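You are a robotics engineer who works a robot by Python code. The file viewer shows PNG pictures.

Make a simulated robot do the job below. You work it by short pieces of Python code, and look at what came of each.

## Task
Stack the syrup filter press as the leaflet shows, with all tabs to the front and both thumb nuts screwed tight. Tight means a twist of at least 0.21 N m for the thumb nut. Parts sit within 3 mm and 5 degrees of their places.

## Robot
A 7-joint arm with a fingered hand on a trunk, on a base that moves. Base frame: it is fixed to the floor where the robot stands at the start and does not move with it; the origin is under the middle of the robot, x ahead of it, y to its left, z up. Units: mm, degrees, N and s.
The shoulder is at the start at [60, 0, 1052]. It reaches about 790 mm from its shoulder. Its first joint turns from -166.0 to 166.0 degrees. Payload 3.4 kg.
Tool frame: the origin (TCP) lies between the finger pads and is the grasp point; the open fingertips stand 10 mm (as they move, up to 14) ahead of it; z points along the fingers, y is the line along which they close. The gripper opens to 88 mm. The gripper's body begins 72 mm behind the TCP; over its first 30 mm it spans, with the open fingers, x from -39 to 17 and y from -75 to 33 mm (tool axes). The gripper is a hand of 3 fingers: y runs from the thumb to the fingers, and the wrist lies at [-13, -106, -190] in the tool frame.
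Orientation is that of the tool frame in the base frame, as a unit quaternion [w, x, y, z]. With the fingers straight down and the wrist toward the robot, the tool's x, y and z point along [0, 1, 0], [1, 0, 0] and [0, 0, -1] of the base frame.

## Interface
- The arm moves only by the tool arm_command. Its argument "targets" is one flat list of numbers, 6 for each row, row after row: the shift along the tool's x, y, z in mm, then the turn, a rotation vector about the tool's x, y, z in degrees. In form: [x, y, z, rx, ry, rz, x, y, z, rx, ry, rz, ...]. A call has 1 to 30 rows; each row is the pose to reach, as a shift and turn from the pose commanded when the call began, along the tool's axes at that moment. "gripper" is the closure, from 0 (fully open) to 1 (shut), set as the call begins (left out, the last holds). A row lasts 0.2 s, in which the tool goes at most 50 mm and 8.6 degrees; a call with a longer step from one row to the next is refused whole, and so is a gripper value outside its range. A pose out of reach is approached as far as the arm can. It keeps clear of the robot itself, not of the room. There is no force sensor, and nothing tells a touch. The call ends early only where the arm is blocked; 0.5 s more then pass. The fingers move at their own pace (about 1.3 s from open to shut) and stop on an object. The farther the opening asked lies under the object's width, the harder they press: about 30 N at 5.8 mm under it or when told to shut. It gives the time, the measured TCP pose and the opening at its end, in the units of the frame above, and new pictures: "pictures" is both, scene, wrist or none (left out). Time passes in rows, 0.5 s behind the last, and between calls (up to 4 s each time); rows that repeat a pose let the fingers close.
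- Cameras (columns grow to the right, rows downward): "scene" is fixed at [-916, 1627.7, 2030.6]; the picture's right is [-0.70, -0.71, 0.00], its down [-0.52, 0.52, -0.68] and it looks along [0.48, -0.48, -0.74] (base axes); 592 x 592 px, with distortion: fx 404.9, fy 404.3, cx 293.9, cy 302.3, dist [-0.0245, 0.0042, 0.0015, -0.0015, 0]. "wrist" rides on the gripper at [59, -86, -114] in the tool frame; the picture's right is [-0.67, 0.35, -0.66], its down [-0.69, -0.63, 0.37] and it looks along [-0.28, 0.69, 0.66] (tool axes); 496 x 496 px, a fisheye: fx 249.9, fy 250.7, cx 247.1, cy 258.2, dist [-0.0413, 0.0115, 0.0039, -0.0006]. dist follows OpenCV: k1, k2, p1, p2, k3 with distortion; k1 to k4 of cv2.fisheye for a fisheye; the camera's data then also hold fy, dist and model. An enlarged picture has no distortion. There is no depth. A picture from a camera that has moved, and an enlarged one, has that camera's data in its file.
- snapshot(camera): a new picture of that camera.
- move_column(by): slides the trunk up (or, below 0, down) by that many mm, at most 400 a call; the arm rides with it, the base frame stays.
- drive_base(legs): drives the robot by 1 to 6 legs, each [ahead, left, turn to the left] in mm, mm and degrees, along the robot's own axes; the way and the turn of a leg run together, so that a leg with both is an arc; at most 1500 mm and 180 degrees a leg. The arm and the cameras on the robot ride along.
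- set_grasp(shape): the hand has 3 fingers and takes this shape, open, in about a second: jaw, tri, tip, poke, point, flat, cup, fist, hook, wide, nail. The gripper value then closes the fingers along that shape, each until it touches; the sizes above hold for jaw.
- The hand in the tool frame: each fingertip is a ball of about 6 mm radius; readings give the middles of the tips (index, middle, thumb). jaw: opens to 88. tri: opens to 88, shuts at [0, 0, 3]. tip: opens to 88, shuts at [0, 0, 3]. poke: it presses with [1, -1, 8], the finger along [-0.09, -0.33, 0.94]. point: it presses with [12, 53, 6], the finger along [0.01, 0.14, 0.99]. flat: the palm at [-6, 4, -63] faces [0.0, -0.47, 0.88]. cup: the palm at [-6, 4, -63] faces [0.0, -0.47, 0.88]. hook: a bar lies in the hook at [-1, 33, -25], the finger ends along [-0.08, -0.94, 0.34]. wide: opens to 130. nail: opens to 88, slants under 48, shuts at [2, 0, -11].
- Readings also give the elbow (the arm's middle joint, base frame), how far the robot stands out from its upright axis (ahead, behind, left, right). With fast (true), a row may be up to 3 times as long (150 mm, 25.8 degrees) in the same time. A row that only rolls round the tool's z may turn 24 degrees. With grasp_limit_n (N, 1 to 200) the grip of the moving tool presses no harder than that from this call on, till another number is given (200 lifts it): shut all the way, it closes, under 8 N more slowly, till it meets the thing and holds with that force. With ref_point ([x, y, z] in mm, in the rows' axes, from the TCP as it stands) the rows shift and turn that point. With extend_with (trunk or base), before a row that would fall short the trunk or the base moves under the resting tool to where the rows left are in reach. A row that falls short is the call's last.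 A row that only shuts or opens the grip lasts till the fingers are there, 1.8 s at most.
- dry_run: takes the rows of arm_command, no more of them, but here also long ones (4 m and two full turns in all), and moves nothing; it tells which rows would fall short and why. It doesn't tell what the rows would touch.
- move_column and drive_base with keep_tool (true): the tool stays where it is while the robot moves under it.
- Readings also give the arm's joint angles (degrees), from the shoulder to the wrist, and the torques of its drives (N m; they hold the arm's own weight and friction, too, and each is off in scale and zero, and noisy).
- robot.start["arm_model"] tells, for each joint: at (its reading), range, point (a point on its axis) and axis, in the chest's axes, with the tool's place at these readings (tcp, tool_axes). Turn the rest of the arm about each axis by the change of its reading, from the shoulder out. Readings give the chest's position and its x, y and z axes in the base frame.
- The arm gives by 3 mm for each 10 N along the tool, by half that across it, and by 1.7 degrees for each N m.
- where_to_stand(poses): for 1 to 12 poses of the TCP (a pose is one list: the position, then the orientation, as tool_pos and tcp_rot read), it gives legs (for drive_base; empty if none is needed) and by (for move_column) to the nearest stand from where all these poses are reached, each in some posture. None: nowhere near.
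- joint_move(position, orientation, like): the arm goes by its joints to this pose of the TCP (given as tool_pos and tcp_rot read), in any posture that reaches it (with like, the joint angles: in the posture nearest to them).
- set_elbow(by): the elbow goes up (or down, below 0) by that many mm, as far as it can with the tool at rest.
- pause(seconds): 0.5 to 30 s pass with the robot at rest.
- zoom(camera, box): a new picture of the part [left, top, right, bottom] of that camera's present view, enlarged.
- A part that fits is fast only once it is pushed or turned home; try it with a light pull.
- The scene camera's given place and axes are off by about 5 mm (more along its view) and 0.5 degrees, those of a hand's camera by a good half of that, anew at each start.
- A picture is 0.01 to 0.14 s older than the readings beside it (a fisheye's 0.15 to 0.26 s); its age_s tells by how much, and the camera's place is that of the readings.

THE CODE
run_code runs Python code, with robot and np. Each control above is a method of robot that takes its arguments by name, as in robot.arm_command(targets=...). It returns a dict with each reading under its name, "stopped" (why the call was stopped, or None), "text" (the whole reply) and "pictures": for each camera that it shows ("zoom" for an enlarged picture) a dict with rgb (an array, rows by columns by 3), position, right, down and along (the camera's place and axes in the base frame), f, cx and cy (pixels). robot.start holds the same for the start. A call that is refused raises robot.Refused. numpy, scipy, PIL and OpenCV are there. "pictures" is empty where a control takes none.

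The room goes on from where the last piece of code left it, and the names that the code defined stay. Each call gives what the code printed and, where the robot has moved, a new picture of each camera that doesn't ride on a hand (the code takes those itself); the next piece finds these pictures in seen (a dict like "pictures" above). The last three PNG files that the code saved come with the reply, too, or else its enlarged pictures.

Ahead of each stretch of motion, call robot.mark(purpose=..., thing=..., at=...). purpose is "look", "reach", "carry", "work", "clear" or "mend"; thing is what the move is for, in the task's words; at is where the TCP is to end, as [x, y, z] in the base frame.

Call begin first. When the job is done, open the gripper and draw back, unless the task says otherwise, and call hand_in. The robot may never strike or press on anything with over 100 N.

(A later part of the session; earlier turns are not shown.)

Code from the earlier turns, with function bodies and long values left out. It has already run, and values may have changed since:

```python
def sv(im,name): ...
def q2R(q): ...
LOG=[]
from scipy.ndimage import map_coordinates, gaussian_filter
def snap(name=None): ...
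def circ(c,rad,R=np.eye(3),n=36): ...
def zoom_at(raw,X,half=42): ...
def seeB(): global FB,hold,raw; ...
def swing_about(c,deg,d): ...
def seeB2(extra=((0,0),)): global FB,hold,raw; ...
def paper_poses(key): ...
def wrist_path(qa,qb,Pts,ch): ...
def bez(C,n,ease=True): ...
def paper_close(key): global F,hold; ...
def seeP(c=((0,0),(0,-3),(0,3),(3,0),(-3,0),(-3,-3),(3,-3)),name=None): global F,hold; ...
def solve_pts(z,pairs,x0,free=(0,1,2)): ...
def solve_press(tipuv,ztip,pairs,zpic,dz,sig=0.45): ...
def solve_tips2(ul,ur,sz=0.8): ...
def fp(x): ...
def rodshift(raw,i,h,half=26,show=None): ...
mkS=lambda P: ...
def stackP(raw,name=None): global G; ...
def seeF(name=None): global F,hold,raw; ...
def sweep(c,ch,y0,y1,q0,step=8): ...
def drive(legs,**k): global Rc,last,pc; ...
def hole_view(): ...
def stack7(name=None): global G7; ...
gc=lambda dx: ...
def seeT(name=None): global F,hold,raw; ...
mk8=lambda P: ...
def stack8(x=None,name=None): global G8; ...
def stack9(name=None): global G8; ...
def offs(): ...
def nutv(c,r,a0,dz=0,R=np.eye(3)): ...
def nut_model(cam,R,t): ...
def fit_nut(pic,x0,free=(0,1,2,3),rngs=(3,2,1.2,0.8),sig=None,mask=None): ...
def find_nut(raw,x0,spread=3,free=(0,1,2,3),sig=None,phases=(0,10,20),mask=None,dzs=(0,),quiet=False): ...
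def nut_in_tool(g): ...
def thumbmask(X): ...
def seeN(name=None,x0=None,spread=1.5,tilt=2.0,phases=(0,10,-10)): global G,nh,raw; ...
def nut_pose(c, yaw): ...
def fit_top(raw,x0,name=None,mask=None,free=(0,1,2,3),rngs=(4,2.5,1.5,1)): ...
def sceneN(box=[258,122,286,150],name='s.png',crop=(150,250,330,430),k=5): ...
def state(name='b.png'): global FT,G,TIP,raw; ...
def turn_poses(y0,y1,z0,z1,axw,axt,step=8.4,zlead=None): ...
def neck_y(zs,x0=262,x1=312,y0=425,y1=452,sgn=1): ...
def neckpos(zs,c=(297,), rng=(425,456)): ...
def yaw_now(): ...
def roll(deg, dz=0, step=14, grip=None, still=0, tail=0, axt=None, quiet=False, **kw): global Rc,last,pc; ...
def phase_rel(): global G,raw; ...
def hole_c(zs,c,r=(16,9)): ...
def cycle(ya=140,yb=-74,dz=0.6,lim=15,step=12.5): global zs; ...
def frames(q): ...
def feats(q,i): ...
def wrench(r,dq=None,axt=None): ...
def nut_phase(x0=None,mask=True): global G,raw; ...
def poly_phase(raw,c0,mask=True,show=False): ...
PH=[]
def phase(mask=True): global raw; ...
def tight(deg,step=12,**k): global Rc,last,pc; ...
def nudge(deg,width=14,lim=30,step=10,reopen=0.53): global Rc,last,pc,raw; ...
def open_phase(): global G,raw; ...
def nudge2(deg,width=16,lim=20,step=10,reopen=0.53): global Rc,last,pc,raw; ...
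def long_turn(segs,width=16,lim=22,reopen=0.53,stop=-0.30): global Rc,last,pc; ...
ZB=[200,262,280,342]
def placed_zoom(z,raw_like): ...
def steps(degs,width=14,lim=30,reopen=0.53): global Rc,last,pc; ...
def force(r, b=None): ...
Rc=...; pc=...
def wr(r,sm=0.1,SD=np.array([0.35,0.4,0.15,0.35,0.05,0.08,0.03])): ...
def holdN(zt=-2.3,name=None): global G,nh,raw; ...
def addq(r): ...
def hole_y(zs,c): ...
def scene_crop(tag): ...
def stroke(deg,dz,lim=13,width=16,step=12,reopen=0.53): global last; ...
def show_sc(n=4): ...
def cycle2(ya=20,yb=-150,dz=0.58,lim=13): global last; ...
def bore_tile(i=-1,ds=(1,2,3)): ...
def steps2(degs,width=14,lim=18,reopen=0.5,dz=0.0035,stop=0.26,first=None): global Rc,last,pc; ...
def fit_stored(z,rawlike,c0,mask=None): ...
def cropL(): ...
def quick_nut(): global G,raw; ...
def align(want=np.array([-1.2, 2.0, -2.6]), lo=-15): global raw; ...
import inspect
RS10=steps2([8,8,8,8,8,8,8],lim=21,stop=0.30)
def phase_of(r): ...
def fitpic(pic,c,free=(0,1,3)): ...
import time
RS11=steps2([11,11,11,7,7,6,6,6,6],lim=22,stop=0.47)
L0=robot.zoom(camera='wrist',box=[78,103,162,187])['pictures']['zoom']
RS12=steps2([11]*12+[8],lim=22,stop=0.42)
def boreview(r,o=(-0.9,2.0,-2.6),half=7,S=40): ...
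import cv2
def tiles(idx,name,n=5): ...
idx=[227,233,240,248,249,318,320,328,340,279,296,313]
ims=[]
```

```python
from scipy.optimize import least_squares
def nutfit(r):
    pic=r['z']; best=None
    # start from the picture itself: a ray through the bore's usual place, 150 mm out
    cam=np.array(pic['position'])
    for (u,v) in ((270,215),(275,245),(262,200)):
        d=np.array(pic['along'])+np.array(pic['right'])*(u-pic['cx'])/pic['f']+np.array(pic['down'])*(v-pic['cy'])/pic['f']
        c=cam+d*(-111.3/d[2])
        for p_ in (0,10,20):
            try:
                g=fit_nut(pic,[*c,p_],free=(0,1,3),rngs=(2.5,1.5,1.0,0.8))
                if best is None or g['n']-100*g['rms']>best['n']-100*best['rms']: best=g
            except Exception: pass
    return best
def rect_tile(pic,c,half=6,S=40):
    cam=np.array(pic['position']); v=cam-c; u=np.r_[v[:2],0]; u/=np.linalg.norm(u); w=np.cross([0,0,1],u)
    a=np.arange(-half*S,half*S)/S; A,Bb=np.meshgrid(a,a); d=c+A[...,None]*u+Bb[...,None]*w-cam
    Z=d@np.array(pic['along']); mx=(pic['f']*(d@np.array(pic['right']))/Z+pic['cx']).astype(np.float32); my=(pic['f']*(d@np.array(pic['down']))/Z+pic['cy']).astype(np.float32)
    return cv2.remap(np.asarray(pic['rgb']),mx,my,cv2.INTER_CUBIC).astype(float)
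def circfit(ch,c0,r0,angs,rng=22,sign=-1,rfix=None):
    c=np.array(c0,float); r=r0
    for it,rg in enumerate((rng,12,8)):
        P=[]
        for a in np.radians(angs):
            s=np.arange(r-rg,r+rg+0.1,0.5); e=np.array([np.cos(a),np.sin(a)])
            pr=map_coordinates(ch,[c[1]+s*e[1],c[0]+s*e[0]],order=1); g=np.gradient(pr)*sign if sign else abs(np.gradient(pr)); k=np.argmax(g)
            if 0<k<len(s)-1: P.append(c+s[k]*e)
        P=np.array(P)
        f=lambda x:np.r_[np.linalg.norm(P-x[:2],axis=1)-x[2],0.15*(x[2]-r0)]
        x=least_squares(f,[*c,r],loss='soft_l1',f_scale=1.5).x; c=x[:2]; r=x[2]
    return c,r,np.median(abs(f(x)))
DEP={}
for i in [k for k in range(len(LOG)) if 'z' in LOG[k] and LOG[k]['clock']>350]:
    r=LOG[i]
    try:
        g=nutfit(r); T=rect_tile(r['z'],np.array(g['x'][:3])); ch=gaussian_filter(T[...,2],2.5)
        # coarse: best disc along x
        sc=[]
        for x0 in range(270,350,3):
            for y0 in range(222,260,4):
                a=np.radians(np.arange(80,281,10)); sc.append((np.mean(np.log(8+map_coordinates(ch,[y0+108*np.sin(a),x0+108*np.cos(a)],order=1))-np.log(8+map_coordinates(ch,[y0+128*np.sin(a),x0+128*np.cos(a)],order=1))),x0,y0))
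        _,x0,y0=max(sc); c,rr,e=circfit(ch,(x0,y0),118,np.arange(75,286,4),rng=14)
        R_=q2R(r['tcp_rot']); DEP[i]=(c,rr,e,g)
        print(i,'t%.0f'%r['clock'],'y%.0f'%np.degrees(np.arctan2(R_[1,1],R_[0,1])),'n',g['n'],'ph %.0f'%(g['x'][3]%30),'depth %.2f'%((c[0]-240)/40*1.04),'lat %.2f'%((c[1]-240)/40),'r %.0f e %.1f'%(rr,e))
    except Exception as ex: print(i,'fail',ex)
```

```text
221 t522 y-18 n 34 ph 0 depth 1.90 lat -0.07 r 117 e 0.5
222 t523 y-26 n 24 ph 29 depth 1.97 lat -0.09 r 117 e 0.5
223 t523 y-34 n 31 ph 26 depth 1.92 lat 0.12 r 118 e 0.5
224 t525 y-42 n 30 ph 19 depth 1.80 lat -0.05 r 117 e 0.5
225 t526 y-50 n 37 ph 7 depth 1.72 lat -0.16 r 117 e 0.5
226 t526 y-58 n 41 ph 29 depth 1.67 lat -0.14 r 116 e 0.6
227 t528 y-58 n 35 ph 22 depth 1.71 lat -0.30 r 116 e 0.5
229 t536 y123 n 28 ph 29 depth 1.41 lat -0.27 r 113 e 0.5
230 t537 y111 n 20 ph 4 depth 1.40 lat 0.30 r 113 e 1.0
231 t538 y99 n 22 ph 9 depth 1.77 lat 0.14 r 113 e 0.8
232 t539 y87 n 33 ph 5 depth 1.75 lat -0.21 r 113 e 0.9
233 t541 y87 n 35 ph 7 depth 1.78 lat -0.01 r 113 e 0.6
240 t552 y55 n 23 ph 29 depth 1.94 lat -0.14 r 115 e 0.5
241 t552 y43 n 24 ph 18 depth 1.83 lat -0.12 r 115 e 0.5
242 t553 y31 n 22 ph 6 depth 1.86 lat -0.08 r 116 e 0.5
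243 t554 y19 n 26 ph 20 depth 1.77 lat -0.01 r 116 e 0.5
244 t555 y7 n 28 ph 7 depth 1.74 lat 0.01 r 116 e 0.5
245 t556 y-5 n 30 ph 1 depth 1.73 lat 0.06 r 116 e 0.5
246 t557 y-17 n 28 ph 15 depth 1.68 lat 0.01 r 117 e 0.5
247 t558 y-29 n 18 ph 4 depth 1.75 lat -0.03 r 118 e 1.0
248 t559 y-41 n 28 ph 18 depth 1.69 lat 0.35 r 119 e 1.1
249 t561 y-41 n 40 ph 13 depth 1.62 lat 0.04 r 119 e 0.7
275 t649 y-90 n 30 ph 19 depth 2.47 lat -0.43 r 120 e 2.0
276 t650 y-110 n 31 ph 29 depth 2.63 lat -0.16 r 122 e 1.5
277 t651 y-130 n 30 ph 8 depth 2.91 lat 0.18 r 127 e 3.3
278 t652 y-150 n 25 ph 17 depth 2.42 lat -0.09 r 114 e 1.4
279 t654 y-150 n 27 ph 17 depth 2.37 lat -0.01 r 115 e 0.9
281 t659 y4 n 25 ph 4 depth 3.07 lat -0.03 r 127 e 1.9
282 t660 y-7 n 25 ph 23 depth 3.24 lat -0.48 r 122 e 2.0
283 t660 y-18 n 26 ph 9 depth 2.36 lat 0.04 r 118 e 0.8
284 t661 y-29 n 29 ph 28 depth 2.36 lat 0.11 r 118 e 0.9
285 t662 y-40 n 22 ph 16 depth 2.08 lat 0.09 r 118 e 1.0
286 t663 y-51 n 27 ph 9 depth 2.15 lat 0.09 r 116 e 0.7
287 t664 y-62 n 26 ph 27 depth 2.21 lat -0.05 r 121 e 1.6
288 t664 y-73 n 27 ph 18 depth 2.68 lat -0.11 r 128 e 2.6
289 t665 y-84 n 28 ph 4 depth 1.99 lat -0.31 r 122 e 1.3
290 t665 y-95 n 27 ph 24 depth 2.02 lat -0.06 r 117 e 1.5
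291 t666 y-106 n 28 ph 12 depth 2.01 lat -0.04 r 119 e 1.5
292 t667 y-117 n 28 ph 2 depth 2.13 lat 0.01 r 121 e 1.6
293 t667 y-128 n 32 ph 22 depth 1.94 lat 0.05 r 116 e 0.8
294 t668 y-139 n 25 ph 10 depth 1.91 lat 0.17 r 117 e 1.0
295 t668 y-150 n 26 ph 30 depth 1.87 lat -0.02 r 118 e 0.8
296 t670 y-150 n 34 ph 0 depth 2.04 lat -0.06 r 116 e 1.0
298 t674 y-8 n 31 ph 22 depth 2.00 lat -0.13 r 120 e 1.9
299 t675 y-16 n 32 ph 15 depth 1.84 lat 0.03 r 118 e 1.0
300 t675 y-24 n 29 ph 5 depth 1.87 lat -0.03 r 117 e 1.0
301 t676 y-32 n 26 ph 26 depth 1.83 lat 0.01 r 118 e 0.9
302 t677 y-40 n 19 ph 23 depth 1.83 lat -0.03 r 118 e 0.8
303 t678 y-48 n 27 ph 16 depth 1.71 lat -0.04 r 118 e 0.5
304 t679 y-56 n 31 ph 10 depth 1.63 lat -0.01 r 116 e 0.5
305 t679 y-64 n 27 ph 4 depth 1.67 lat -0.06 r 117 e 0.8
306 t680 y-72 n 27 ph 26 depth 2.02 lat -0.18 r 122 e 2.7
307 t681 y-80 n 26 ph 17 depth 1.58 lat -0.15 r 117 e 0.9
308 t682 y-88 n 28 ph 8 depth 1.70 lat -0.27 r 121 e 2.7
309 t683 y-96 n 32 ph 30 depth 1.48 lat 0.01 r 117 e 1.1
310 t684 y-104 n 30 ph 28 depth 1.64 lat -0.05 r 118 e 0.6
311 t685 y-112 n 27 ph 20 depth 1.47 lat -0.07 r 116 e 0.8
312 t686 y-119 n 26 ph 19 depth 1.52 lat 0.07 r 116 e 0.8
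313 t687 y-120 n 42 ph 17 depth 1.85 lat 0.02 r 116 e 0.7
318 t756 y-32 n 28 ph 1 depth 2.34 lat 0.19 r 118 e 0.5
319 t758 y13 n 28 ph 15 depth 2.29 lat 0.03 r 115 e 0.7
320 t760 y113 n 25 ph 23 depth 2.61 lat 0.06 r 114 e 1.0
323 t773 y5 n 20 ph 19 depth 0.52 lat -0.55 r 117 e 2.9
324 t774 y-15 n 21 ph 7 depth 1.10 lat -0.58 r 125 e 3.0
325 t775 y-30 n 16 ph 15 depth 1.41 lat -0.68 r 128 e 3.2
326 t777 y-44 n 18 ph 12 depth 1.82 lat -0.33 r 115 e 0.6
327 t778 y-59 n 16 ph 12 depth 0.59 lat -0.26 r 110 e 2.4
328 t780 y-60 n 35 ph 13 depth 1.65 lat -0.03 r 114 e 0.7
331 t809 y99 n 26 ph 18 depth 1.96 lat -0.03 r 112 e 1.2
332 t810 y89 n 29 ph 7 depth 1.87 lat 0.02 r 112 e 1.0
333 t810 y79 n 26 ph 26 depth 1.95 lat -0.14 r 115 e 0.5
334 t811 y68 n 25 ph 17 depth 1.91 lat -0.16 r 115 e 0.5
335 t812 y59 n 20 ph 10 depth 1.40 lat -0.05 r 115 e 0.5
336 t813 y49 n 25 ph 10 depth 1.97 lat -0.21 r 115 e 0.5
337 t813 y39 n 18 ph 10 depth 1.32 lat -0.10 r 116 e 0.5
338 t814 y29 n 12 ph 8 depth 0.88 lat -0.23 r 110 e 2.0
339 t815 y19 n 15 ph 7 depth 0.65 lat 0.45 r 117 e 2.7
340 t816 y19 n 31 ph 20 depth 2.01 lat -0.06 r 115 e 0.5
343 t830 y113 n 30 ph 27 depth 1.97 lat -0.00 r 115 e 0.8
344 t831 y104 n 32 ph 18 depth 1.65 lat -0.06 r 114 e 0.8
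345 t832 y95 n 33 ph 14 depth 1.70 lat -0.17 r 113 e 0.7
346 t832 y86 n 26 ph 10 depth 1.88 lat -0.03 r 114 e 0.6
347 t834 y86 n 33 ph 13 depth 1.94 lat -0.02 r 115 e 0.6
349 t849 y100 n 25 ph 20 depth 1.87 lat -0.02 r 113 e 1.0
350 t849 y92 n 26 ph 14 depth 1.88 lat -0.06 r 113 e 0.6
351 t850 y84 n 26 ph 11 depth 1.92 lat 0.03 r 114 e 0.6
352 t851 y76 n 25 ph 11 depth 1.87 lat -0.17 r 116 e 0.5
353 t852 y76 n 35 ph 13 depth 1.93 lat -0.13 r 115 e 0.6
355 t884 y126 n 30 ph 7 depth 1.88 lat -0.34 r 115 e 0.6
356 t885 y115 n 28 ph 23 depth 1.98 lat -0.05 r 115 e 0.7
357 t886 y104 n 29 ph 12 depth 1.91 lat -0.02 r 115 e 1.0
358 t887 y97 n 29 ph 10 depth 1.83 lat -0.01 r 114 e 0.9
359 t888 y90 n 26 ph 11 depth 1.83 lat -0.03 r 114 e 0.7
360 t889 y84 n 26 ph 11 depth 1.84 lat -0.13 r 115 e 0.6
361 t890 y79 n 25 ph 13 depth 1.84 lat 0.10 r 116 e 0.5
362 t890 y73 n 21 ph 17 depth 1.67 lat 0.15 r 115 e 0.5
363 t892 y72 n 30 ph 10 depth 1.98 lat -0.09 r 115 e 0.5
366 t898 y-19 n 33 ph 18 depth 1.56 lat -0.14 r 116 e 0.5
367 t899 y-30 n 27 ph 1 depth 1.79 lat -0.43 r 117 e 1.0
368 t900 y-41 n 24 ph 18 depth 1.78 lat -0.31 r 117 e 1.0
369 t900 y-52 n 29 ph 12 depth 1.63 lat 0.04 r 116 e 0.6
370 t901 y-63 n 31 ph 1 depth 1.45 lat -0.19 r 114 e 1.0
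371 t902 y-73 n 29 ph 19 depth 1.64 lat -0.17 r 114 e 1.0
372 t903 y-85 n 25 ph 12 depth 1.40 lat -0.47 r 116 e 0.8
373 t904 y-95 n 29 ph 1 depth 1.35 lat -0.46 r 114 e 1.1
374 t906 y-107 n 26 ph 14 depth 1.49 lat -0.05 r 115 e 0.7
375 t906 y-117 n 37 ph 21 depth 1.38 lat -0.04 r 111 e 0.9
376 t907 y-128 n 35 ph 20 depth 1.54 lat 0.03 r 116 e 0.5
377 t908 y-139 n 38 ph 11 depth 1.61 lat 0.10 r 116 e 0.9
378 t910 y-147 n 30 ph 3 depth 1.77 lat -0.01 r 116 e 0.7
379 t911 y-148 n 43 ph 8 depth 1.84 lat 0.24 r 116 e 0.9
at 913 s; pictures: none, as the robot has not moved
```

```python
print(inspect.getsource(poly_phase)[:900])
ims=[]
for k,(y,ph,im,pic) in enumerate(PH):
    a=np.ascontiguousarray(cv2.resize(np.asarray(pic['rgb']),(320,320),interpolation=cv2.INTER_AREA)); cv2.putText(a,'%d y%.0f ph%.0f'%(k,y,ph),(5,20),0,0.7,(255,255,255),2); ims.append(a)
ims.append(np.zeros_like(ims[0]))
sv(np.vstack([np.hstack(ims[k:k+6]) for k in range(0,30,6)]),'a.png')
```

```text
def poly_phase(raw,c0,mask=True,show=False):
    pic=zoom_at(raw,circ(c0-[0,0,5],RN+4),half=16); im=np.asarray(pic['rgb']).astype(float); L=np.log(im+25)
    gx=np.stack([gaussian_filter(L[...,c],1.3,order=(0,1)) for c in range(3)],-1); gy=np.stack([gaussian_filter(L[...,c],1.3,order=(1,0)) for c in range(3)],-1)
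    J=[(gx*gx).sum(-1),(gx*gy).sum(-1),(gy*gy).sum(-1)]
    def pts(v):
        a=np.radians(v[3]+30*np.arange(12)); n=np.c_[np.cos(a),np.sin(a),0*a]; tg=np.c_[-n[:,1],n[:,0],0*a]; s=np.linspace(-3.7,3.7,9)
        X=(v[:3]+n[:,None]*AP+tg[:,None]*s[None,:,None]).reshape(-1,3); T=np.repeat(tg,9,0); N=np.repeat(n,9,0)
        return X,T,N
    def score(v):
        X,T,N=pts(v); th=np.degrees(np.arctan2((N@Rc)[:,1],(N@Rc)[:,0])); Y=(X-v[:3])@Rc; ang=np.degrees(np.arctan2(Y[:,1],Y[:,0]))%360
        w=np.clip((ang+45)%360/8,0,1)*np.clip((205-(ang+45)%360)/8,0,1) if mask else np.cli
at 913 s; pictures: a.png
```

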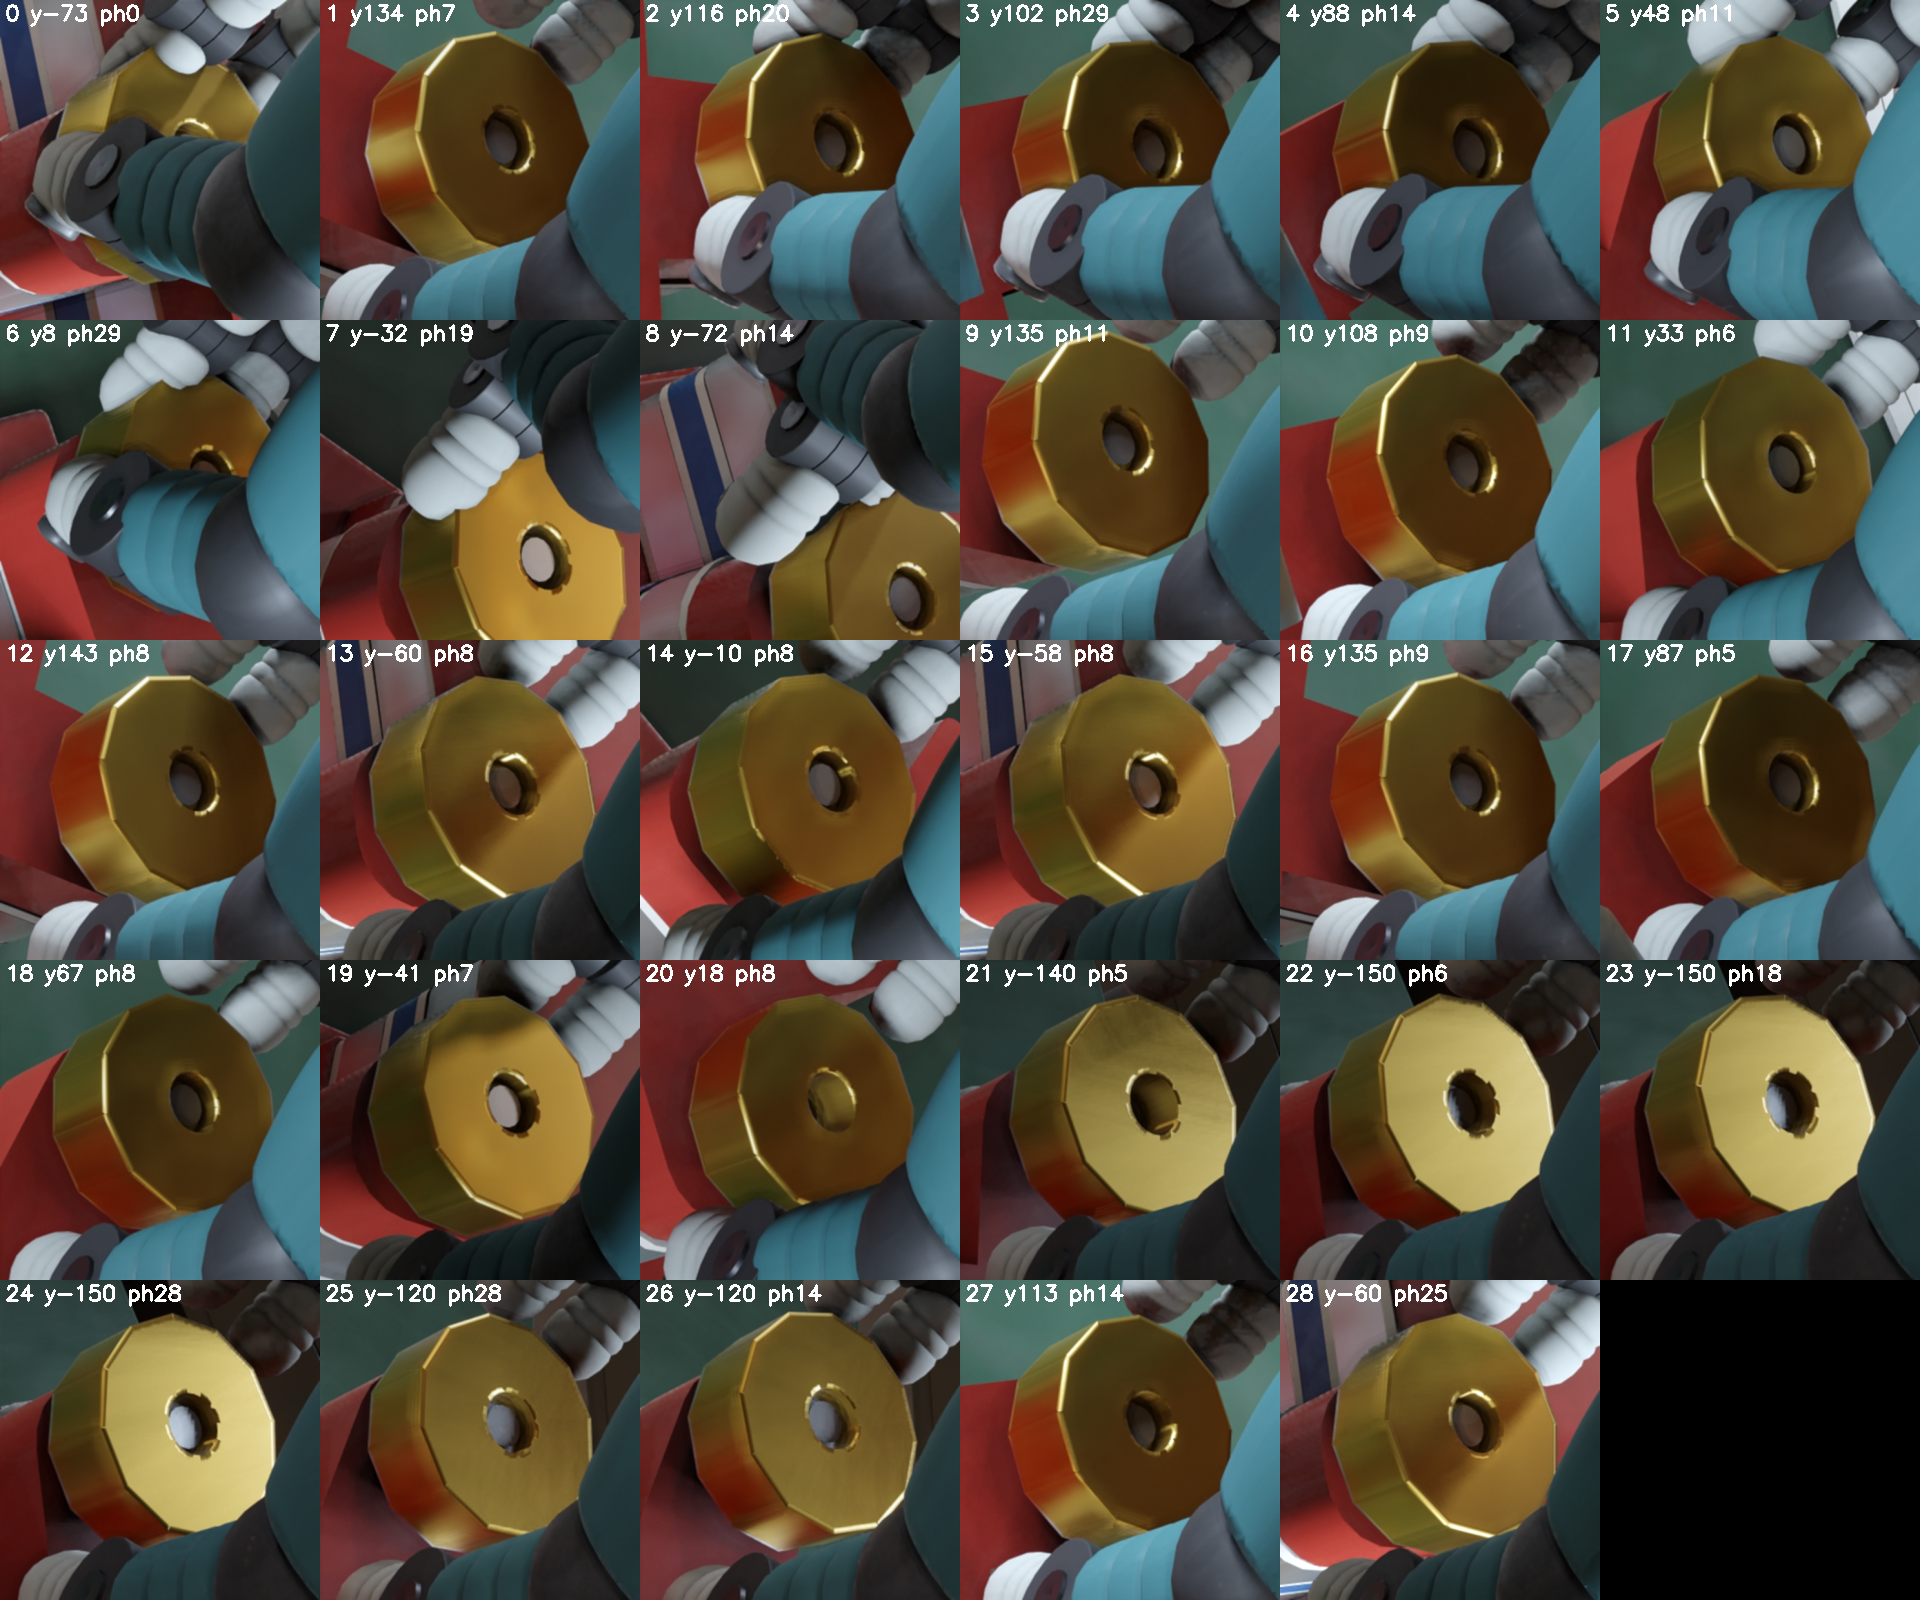

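```python
def depth_pic(pic):
    cam=np.array(pic['position']); best=None
    for (u,v) in ((290,205),(280,220),(295,190)):
        d=np.array(pic['along'])+np.array(pic['right'])*(u-pic['cx'])/pic['f']+np.array(pic['down'])*(v-pic['cy'])/pic['f']
        c=cam+d*(-111.3/d[2])
        for p_ in (0,10,20):
            try:
                g=fit_nut(pic,[*c,p_],free=(0,1,3),rngs=(2.5,1.5,1.0,0.8))
                if best is None or g['n']-100*g['rms']>best['n']-100*best['rms']: best=g
            except Exception: pass
    g=best; T=rect_tile(pic,np.array(g['x'][:3])); ch=gaussian_filter(T[...,2],2.5); sc=[]
    for x0 in range(270,350,3):
        for y0 in range(222,260,4):
            a=np.radians(np.arange(80,281,10)); sc.append((np.mean(np.log(8+map_coordinates(ch,[y0+108*np.sin(a),x0+108*np.cos(a)],order=1))-np.log(8+map_coordinates(ch,[y0+128*np.sin(a),x0+128*np.cos(a)],order=1))),x0,y0))
    _,x0,y0=max(sc); c,rr,e=circfit(ch,(x0,y0),118,np.arange(75,286,4),rng=14)
    return g,(c[0]-240)/40*1.04,(c[1]-240)/40,rr,e,T
ims=[]
for k in [1,9,10,11,12,13,14,15,16,17,18,19,23,24,25,26,27,28]:
    try:
        g,d,l,rr,e,T=depth_pic(PH[k][3]); print(k,'y%.0f'%PH[k][0],'PH %.1f'%PH[k][1],'n',g['n'],'ph %.0f'%(g['x'][3]%30),'depth %.2f lat %.2f r %.0f e %.1f'%(d,l,rr,e))
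        a=np.ascontiguousarray(cv2.resize(np.clip((T.clip(0)/np.percentile(T,99))**0.7*255,0,255).astype(np.uint8),(320,320))); cv2.putText(a,str(k),(5,25),0,0.8,(255,255,255),2); ims.append(a)
    except Exception as ex: print(k,ex)
while len(ims)%6: ims.append(np.zeros_like(ims[0]))
sv(np.vstack([np.hstack(ims[k:k+6]) for k in range(0,len(ims),6)]),'a.png')
```

```text
1 y134 PH 6.6 n 34 ph 9 depth 1.89 lat -0.07 r 115 e 0.6
9 y135 PH 10.8 n 44 ph 13 depth 1.87 lat 0.04 r 115 e 0.5
10 y108 PH 9.5 n 33 ph 10 depth 1.88 lat 0.00 r 116 e 0.6
11 y33 PH 5.6 n 31 ph 6 depth 1.96 lat -0.08 r 116 e 0.5
12 y143 PH 7.7 n 36 ph 7 depth 1.91 lat -0.06 r 115 e 0.5
13 y-60 PH 8.3 n 35 ph 10 depth 1.82 lat 0.23 r 115 e 0.5
14 y-10 PH 7.5 n 36 ph 8 depth 1.82 lat -0.20 r 115 e 0.5
15 y-58 PH 8.0 n 35 ph 11 depth 1.84 lat 0.20 r 116 e 0.6
16 y135 PH 9.4 n 31 ph 8 depth 2.26 lat -0.26 r 114 e 1.0
17 y87 PH 5.2 n 30 ph 4 depth 1.55 lat -0.09 r 113 e 0.5
18 y67 PH 8.1 n 31 ph 11 depth 1.74 lat 0.12 r 115 e 0.5
19 y-41 PH 7.5 n 34 ph 8 depth 1.89 lat -0.06 r 118 e 0.5
23 y-150 PH 17.5 n 26 ph 17 depth 2.43 lat -0.05 r 115 e 1.4
24 y-150 PH 27.7 n 26 ph 25 depth 2.67 lat 0.25 r 115 e 0.5
25 y-120 PH 28.3 n 41 ph 0 depth 1.92 lat 0.00 r 117 e 0.8
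26 y-120 PH 13.6 n 44 ph 10 depth 1.91 lat 0.10 r 117 e 0.9
27 y113 PH 13.8 n 36 ph 15 depth 2.52 lat -0.06 r 115 e 0.8
28 y-60 PH 25.4 n 39 ph 20 depth 1.92 lat 0.02 r 115 e 0.6
at 913 s; pictures: a.png
```

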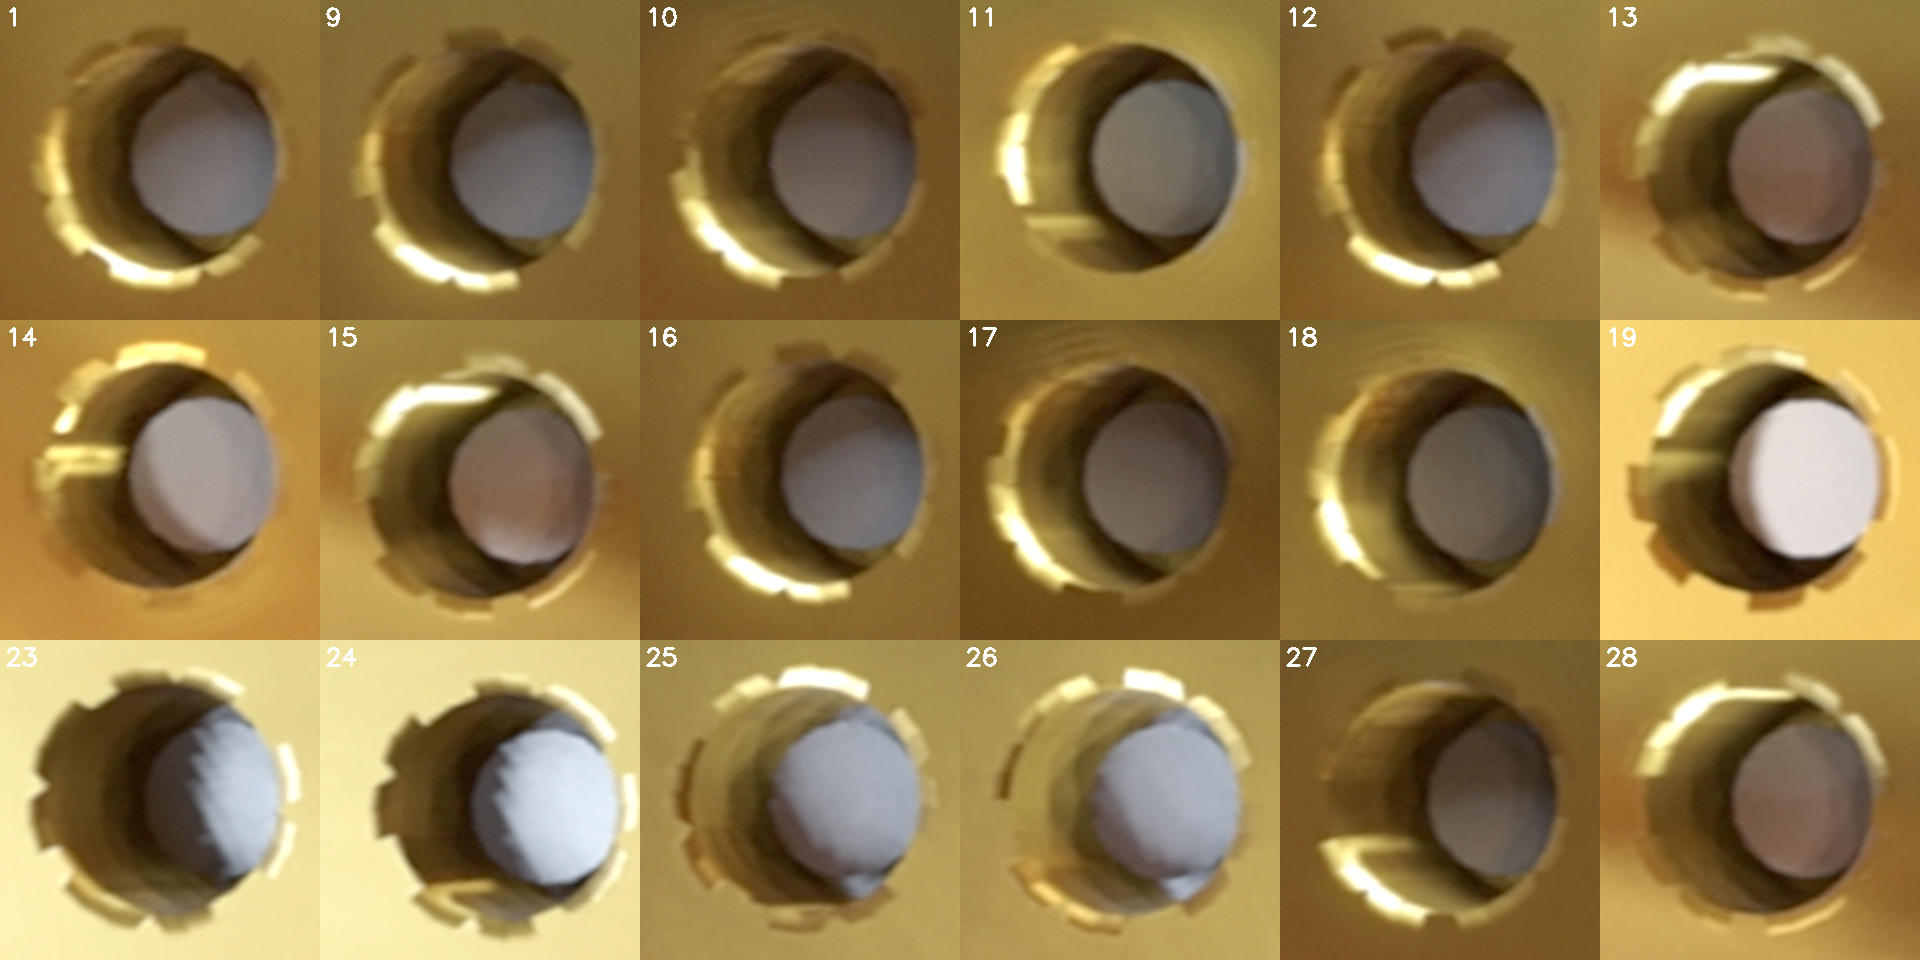

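```python
def both():
    a=robot.zoom(camera='wrist',box=ZB)['pictures']['zoom']
    raw=snap(); 
    b=zoom_at(raw,circ(np.array([697,224,978.]),22),half=16)
    return a,b,raw
W3=[]
for k in range(4):
    W3.append(both())
    if k<3: time.sleep(1.5)
sv(np.vstack([np.hstack([np.asarray(w[0]['rgb']) for w in W3]),np.hstack([np.asarray(w[1]['rgb']) for w in W3])]),'a.png')
sv(np.asarray(W3[-1][2]['rgb']),'b.png')
```

```text
at 923 s; pictures: a.png, b.png
```

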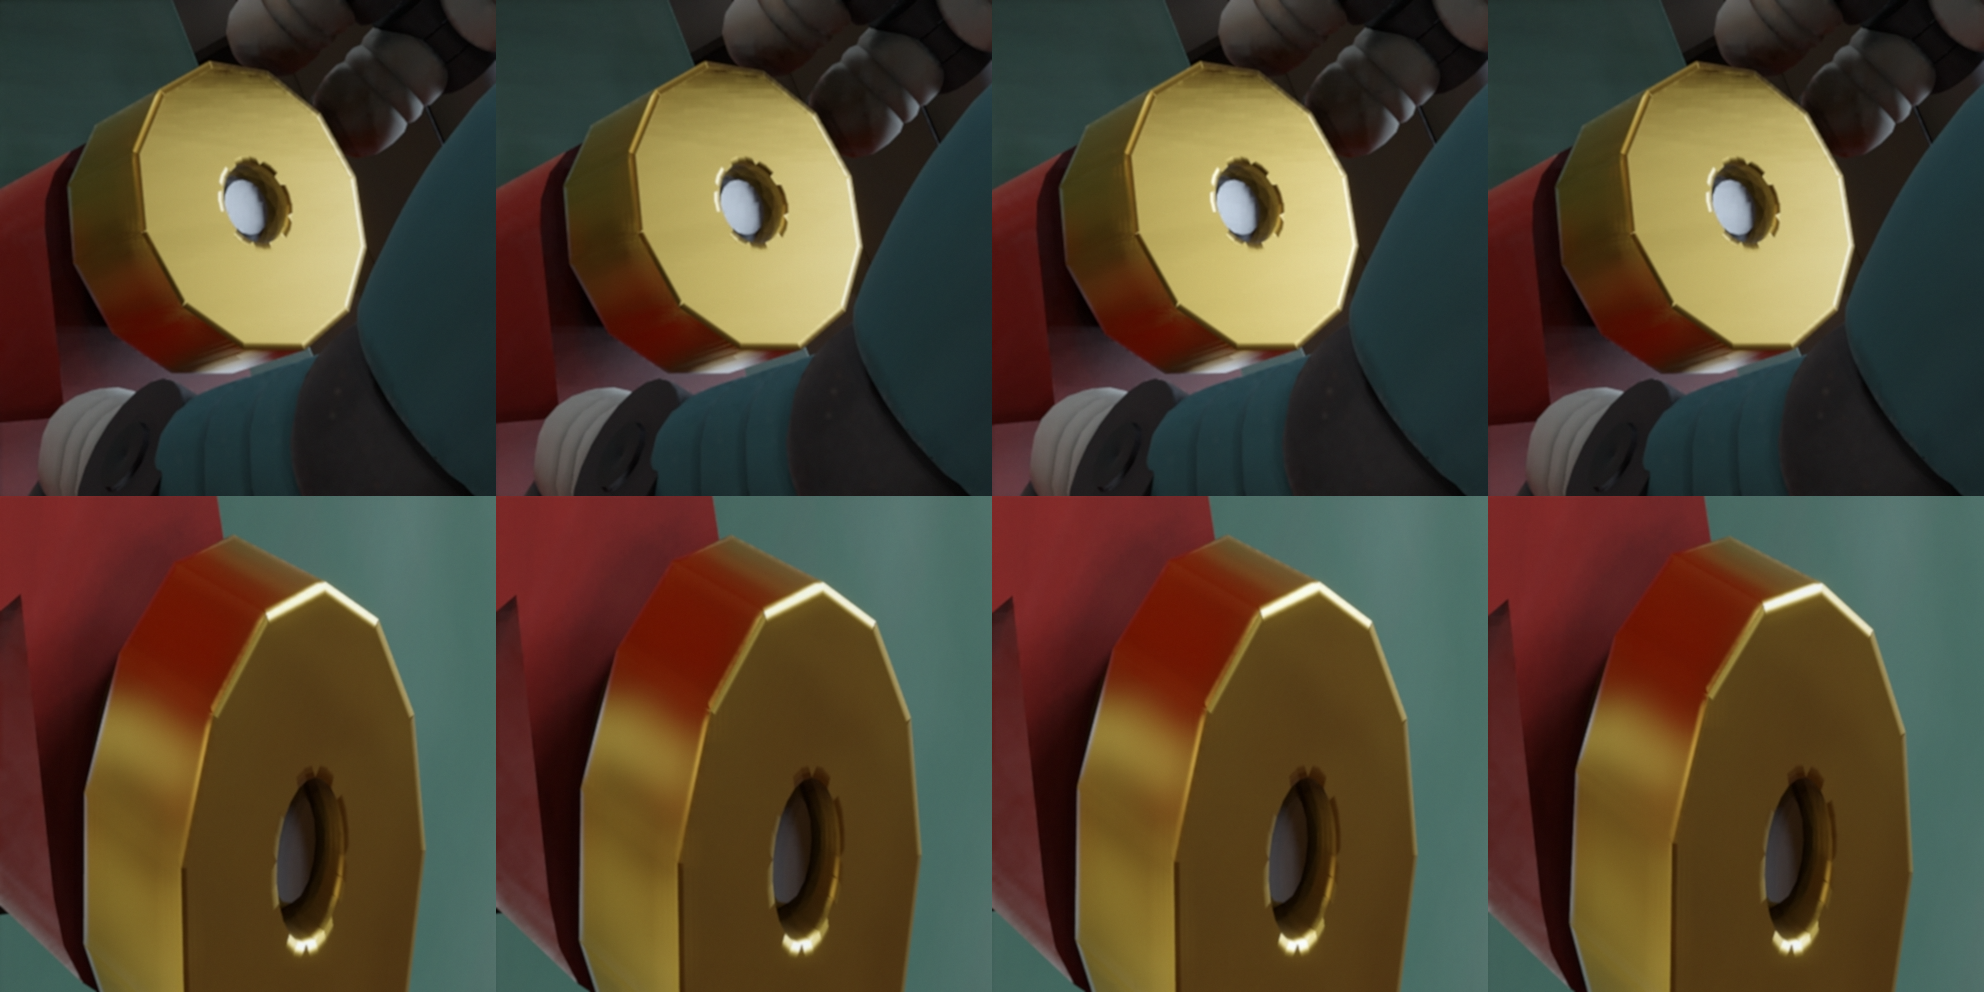

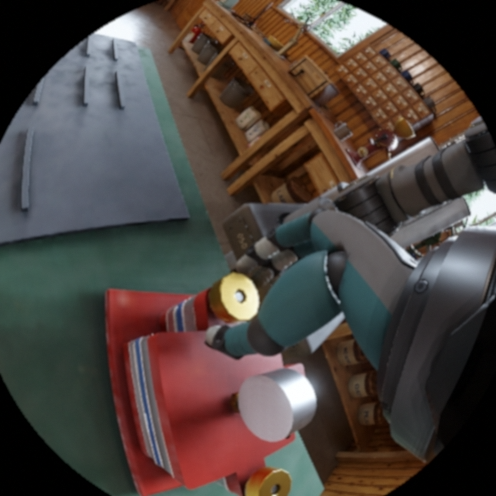

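```python
def fit_any(pic,c0,spread=(-2,0,2),free=(0,1,3)):
    best=None
    for dx in spread:
        for dy in spread:
            for p_ in (0,10,20):
                try:
                    g=fit_nut(pic,[*(np.array(c0)+[dx,dy,0]),p_],free=free,rngs=(2.5,1.5,1.0,0.8))
                    if best is None or g['n']-100*g['rms']>best['n']-100*best['rms']: best=g
                except Exception: pass
    return best
ims=[]
for w in W3:
    g=fit_any(w[1],[697,224,982.5],(-4,-2,0,2,4)); v=np.array(w[1]['position'])-g['x'][:3]
    print(g['x'][:3].round(1),'ph %.1f'%(g['x'][3]%30),g['n'],'elev %.1f'%np.degrees(np.arctan2(v[2],np.hypot(*v[:2]))))
    T=rect_tile(w[1],np.array(g['x'][:3])); ims.append(np.clip((T.clip(0)/np.percentile(T,99))**0.6*255,0,255).astype(np.uint8))
g=fit_any(L0,[697,224,982.5],(-4,-2,0,2,4)); v=np.array(L0['position'])-g['x'][:3]; print('L0',g['x'][:3].round(1),'ph %.1f'%(g['x'][3]%30),g['n'],'elev %.1f'%np.degrees(np.arctan2(v[2],np.hypot(*v[:2]))))
T=rect_tile(L0,np.array(g['x'][:3])); ims[1]=np.clip((T.clip(0)/np.percentile(T,99))**0.6*255,0,255).astype(np.uint8)
g,d,l,rr,e,T=depth_pic(W3[-1][0]); print('right',g['x'][3]%30,d,l,rr,e); ims[2]=np.clip((T.clip(0)/np.percentile(T,99))*255,0,255).astype(np.uint8)
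sv(np.hstack(ims),'a.png')
```

```text
[692.9 220.8 982.5] ph 28.9 34 elev 37.8
[692.8 220.7 982.5] ph 28.4 33 elev 37.8
[692.9 220.8 982.5] ph 28.2 34 elev 37.8
[693.  220.9 982.5] ph 23.7 34 elev 37.8
L0 [698.4 220.  982.5] ph 9.1 40 elev 39.5
right 6.448724672296159 1.8863015505619825 0.19947071383908438 115.82666582384019 0.5337935348323981
at 923 s; pictures: a.png
```

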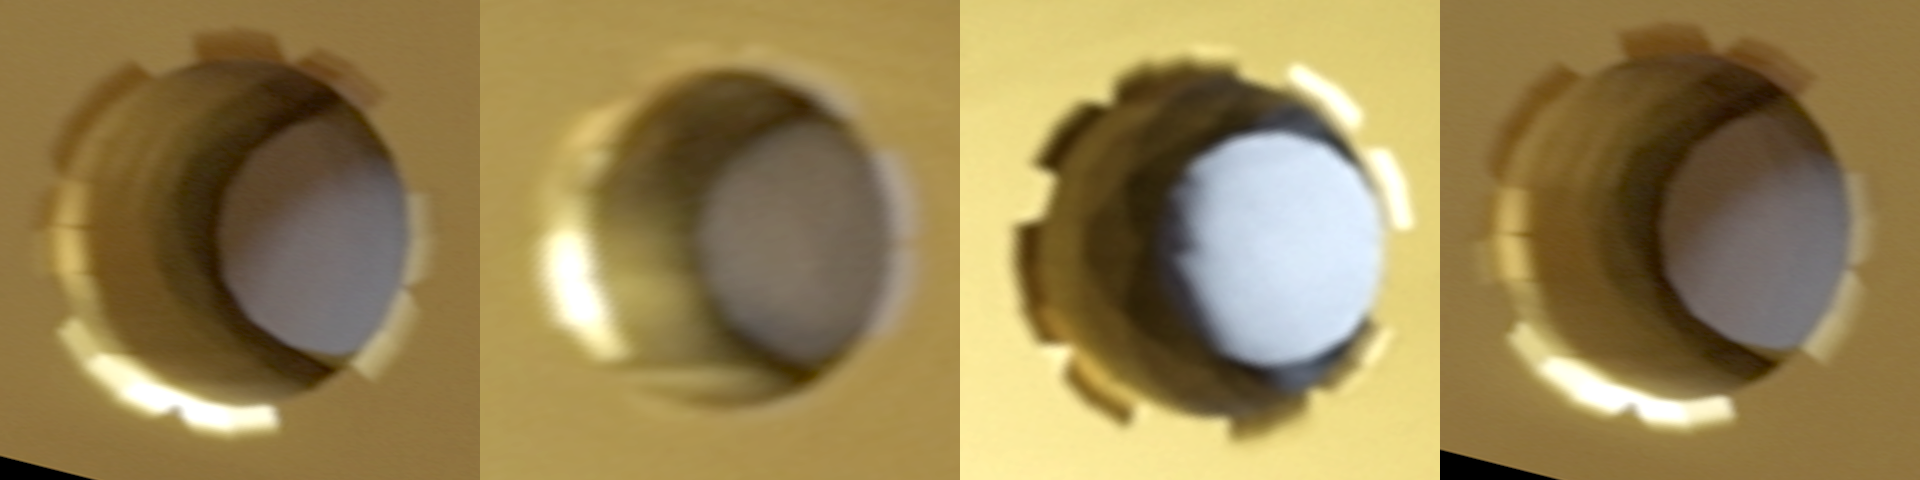

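```python
W4=[]
for k in range(6):
    W4.append(both())
    if k<5: time.sleep(2.0)
for w in W4:
    g=fit_any(w[1],[692.9,220.8,982.5],(-1,0,1)); g2=fit_any(w[0],pc+Rc@[-0.9,2,-2.6],(-2,0,2))
    print('left',g['x'][:3].round(2),'ph %.1f'%(g['x'][3]%30),g['n'],' right',g2['x'][:3].round(2),'ph %.1f'%(g2['x'][3]%30),g2['n'])
sv(np.vstack([np.hstack([cv2.resize(np.asarray(w[j]['rgb']),(320,320),interpolation=cv2.INTER_AREA) for w in W4]) for j in (0,1)]),'a.png')
```

```text
left [692.79 220.74 982.5 ] ph 21.5 33  right [647.87  91.   981.61] ph 8.9 43
left [692.87 220.74 982.5 ] ph 0.8 32  right [647.7   90.89 981.61] ph 13.2 41
left [692.92 220.76 982.5 ] ph 3.4 33  right [647.73  90.87 981.61] ph 18.8 44
left [692.45 220.49 982.5 ] ph 24.8 33  right [647.58  90.7  981.61] ph 29.3 46
left [692.05 220.44 982.5 ] ph 20.7 33  right [647.3   90.37 981.61] ph 16.4 46
left [692.03 220.4  982.5 ] ph 14.9 34  right [647.21  90.29 981.61] ph 24.7 48
at 940 s; pictures: a.png
```

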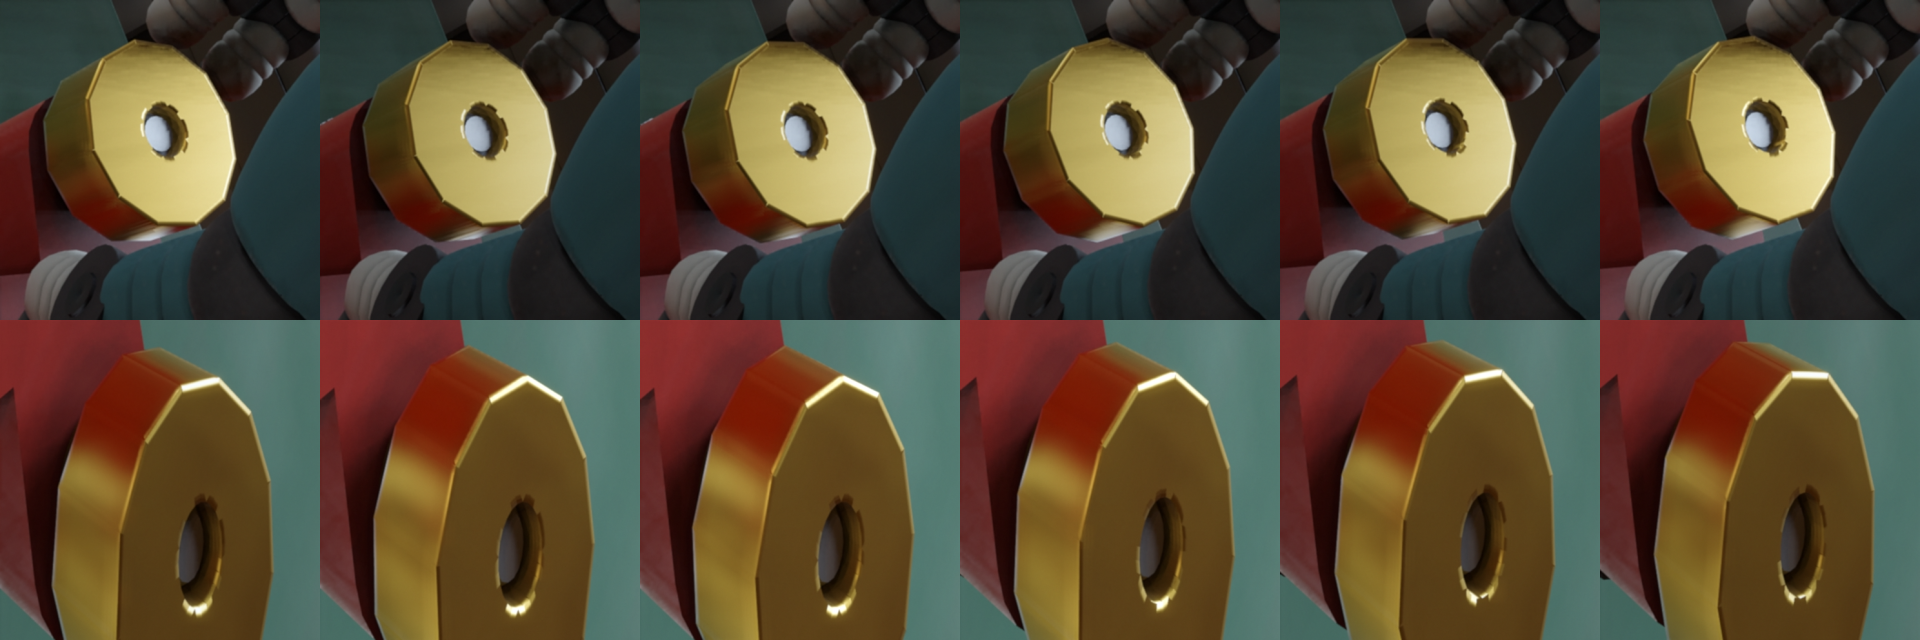

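```python
pairs=[(299,366),(301,367),(302,368),(305,370),(308,372),(309,373),(312,375),(295,378)]
def tile_i(i):
    g=DEP[i][3]; T=rect_tile(LOG[i]['z'],np.array(g['x'][:3])); a=np.ascontiguousarray(np.clip((T.clip(0)/np.percentile(T,99))**0.7*255,0,255).astype(np.uint8))
    cv2.putText(a,str(i),(5,35),0,1.0,(255,255,255),2)
    for k in range(0,480,40): a[470:,k]=[0,255,0]
    return a
for nm,pp_ in (('a.png',pairs[:4]),('b.png',pairs[4:])):
    sv(np.vstack([np.hstack([tile_i(p[j]) for p in pp_]) for j in (0,1)]),nm)
```

```text
at 940 s; pictures: a.png, b.png
```

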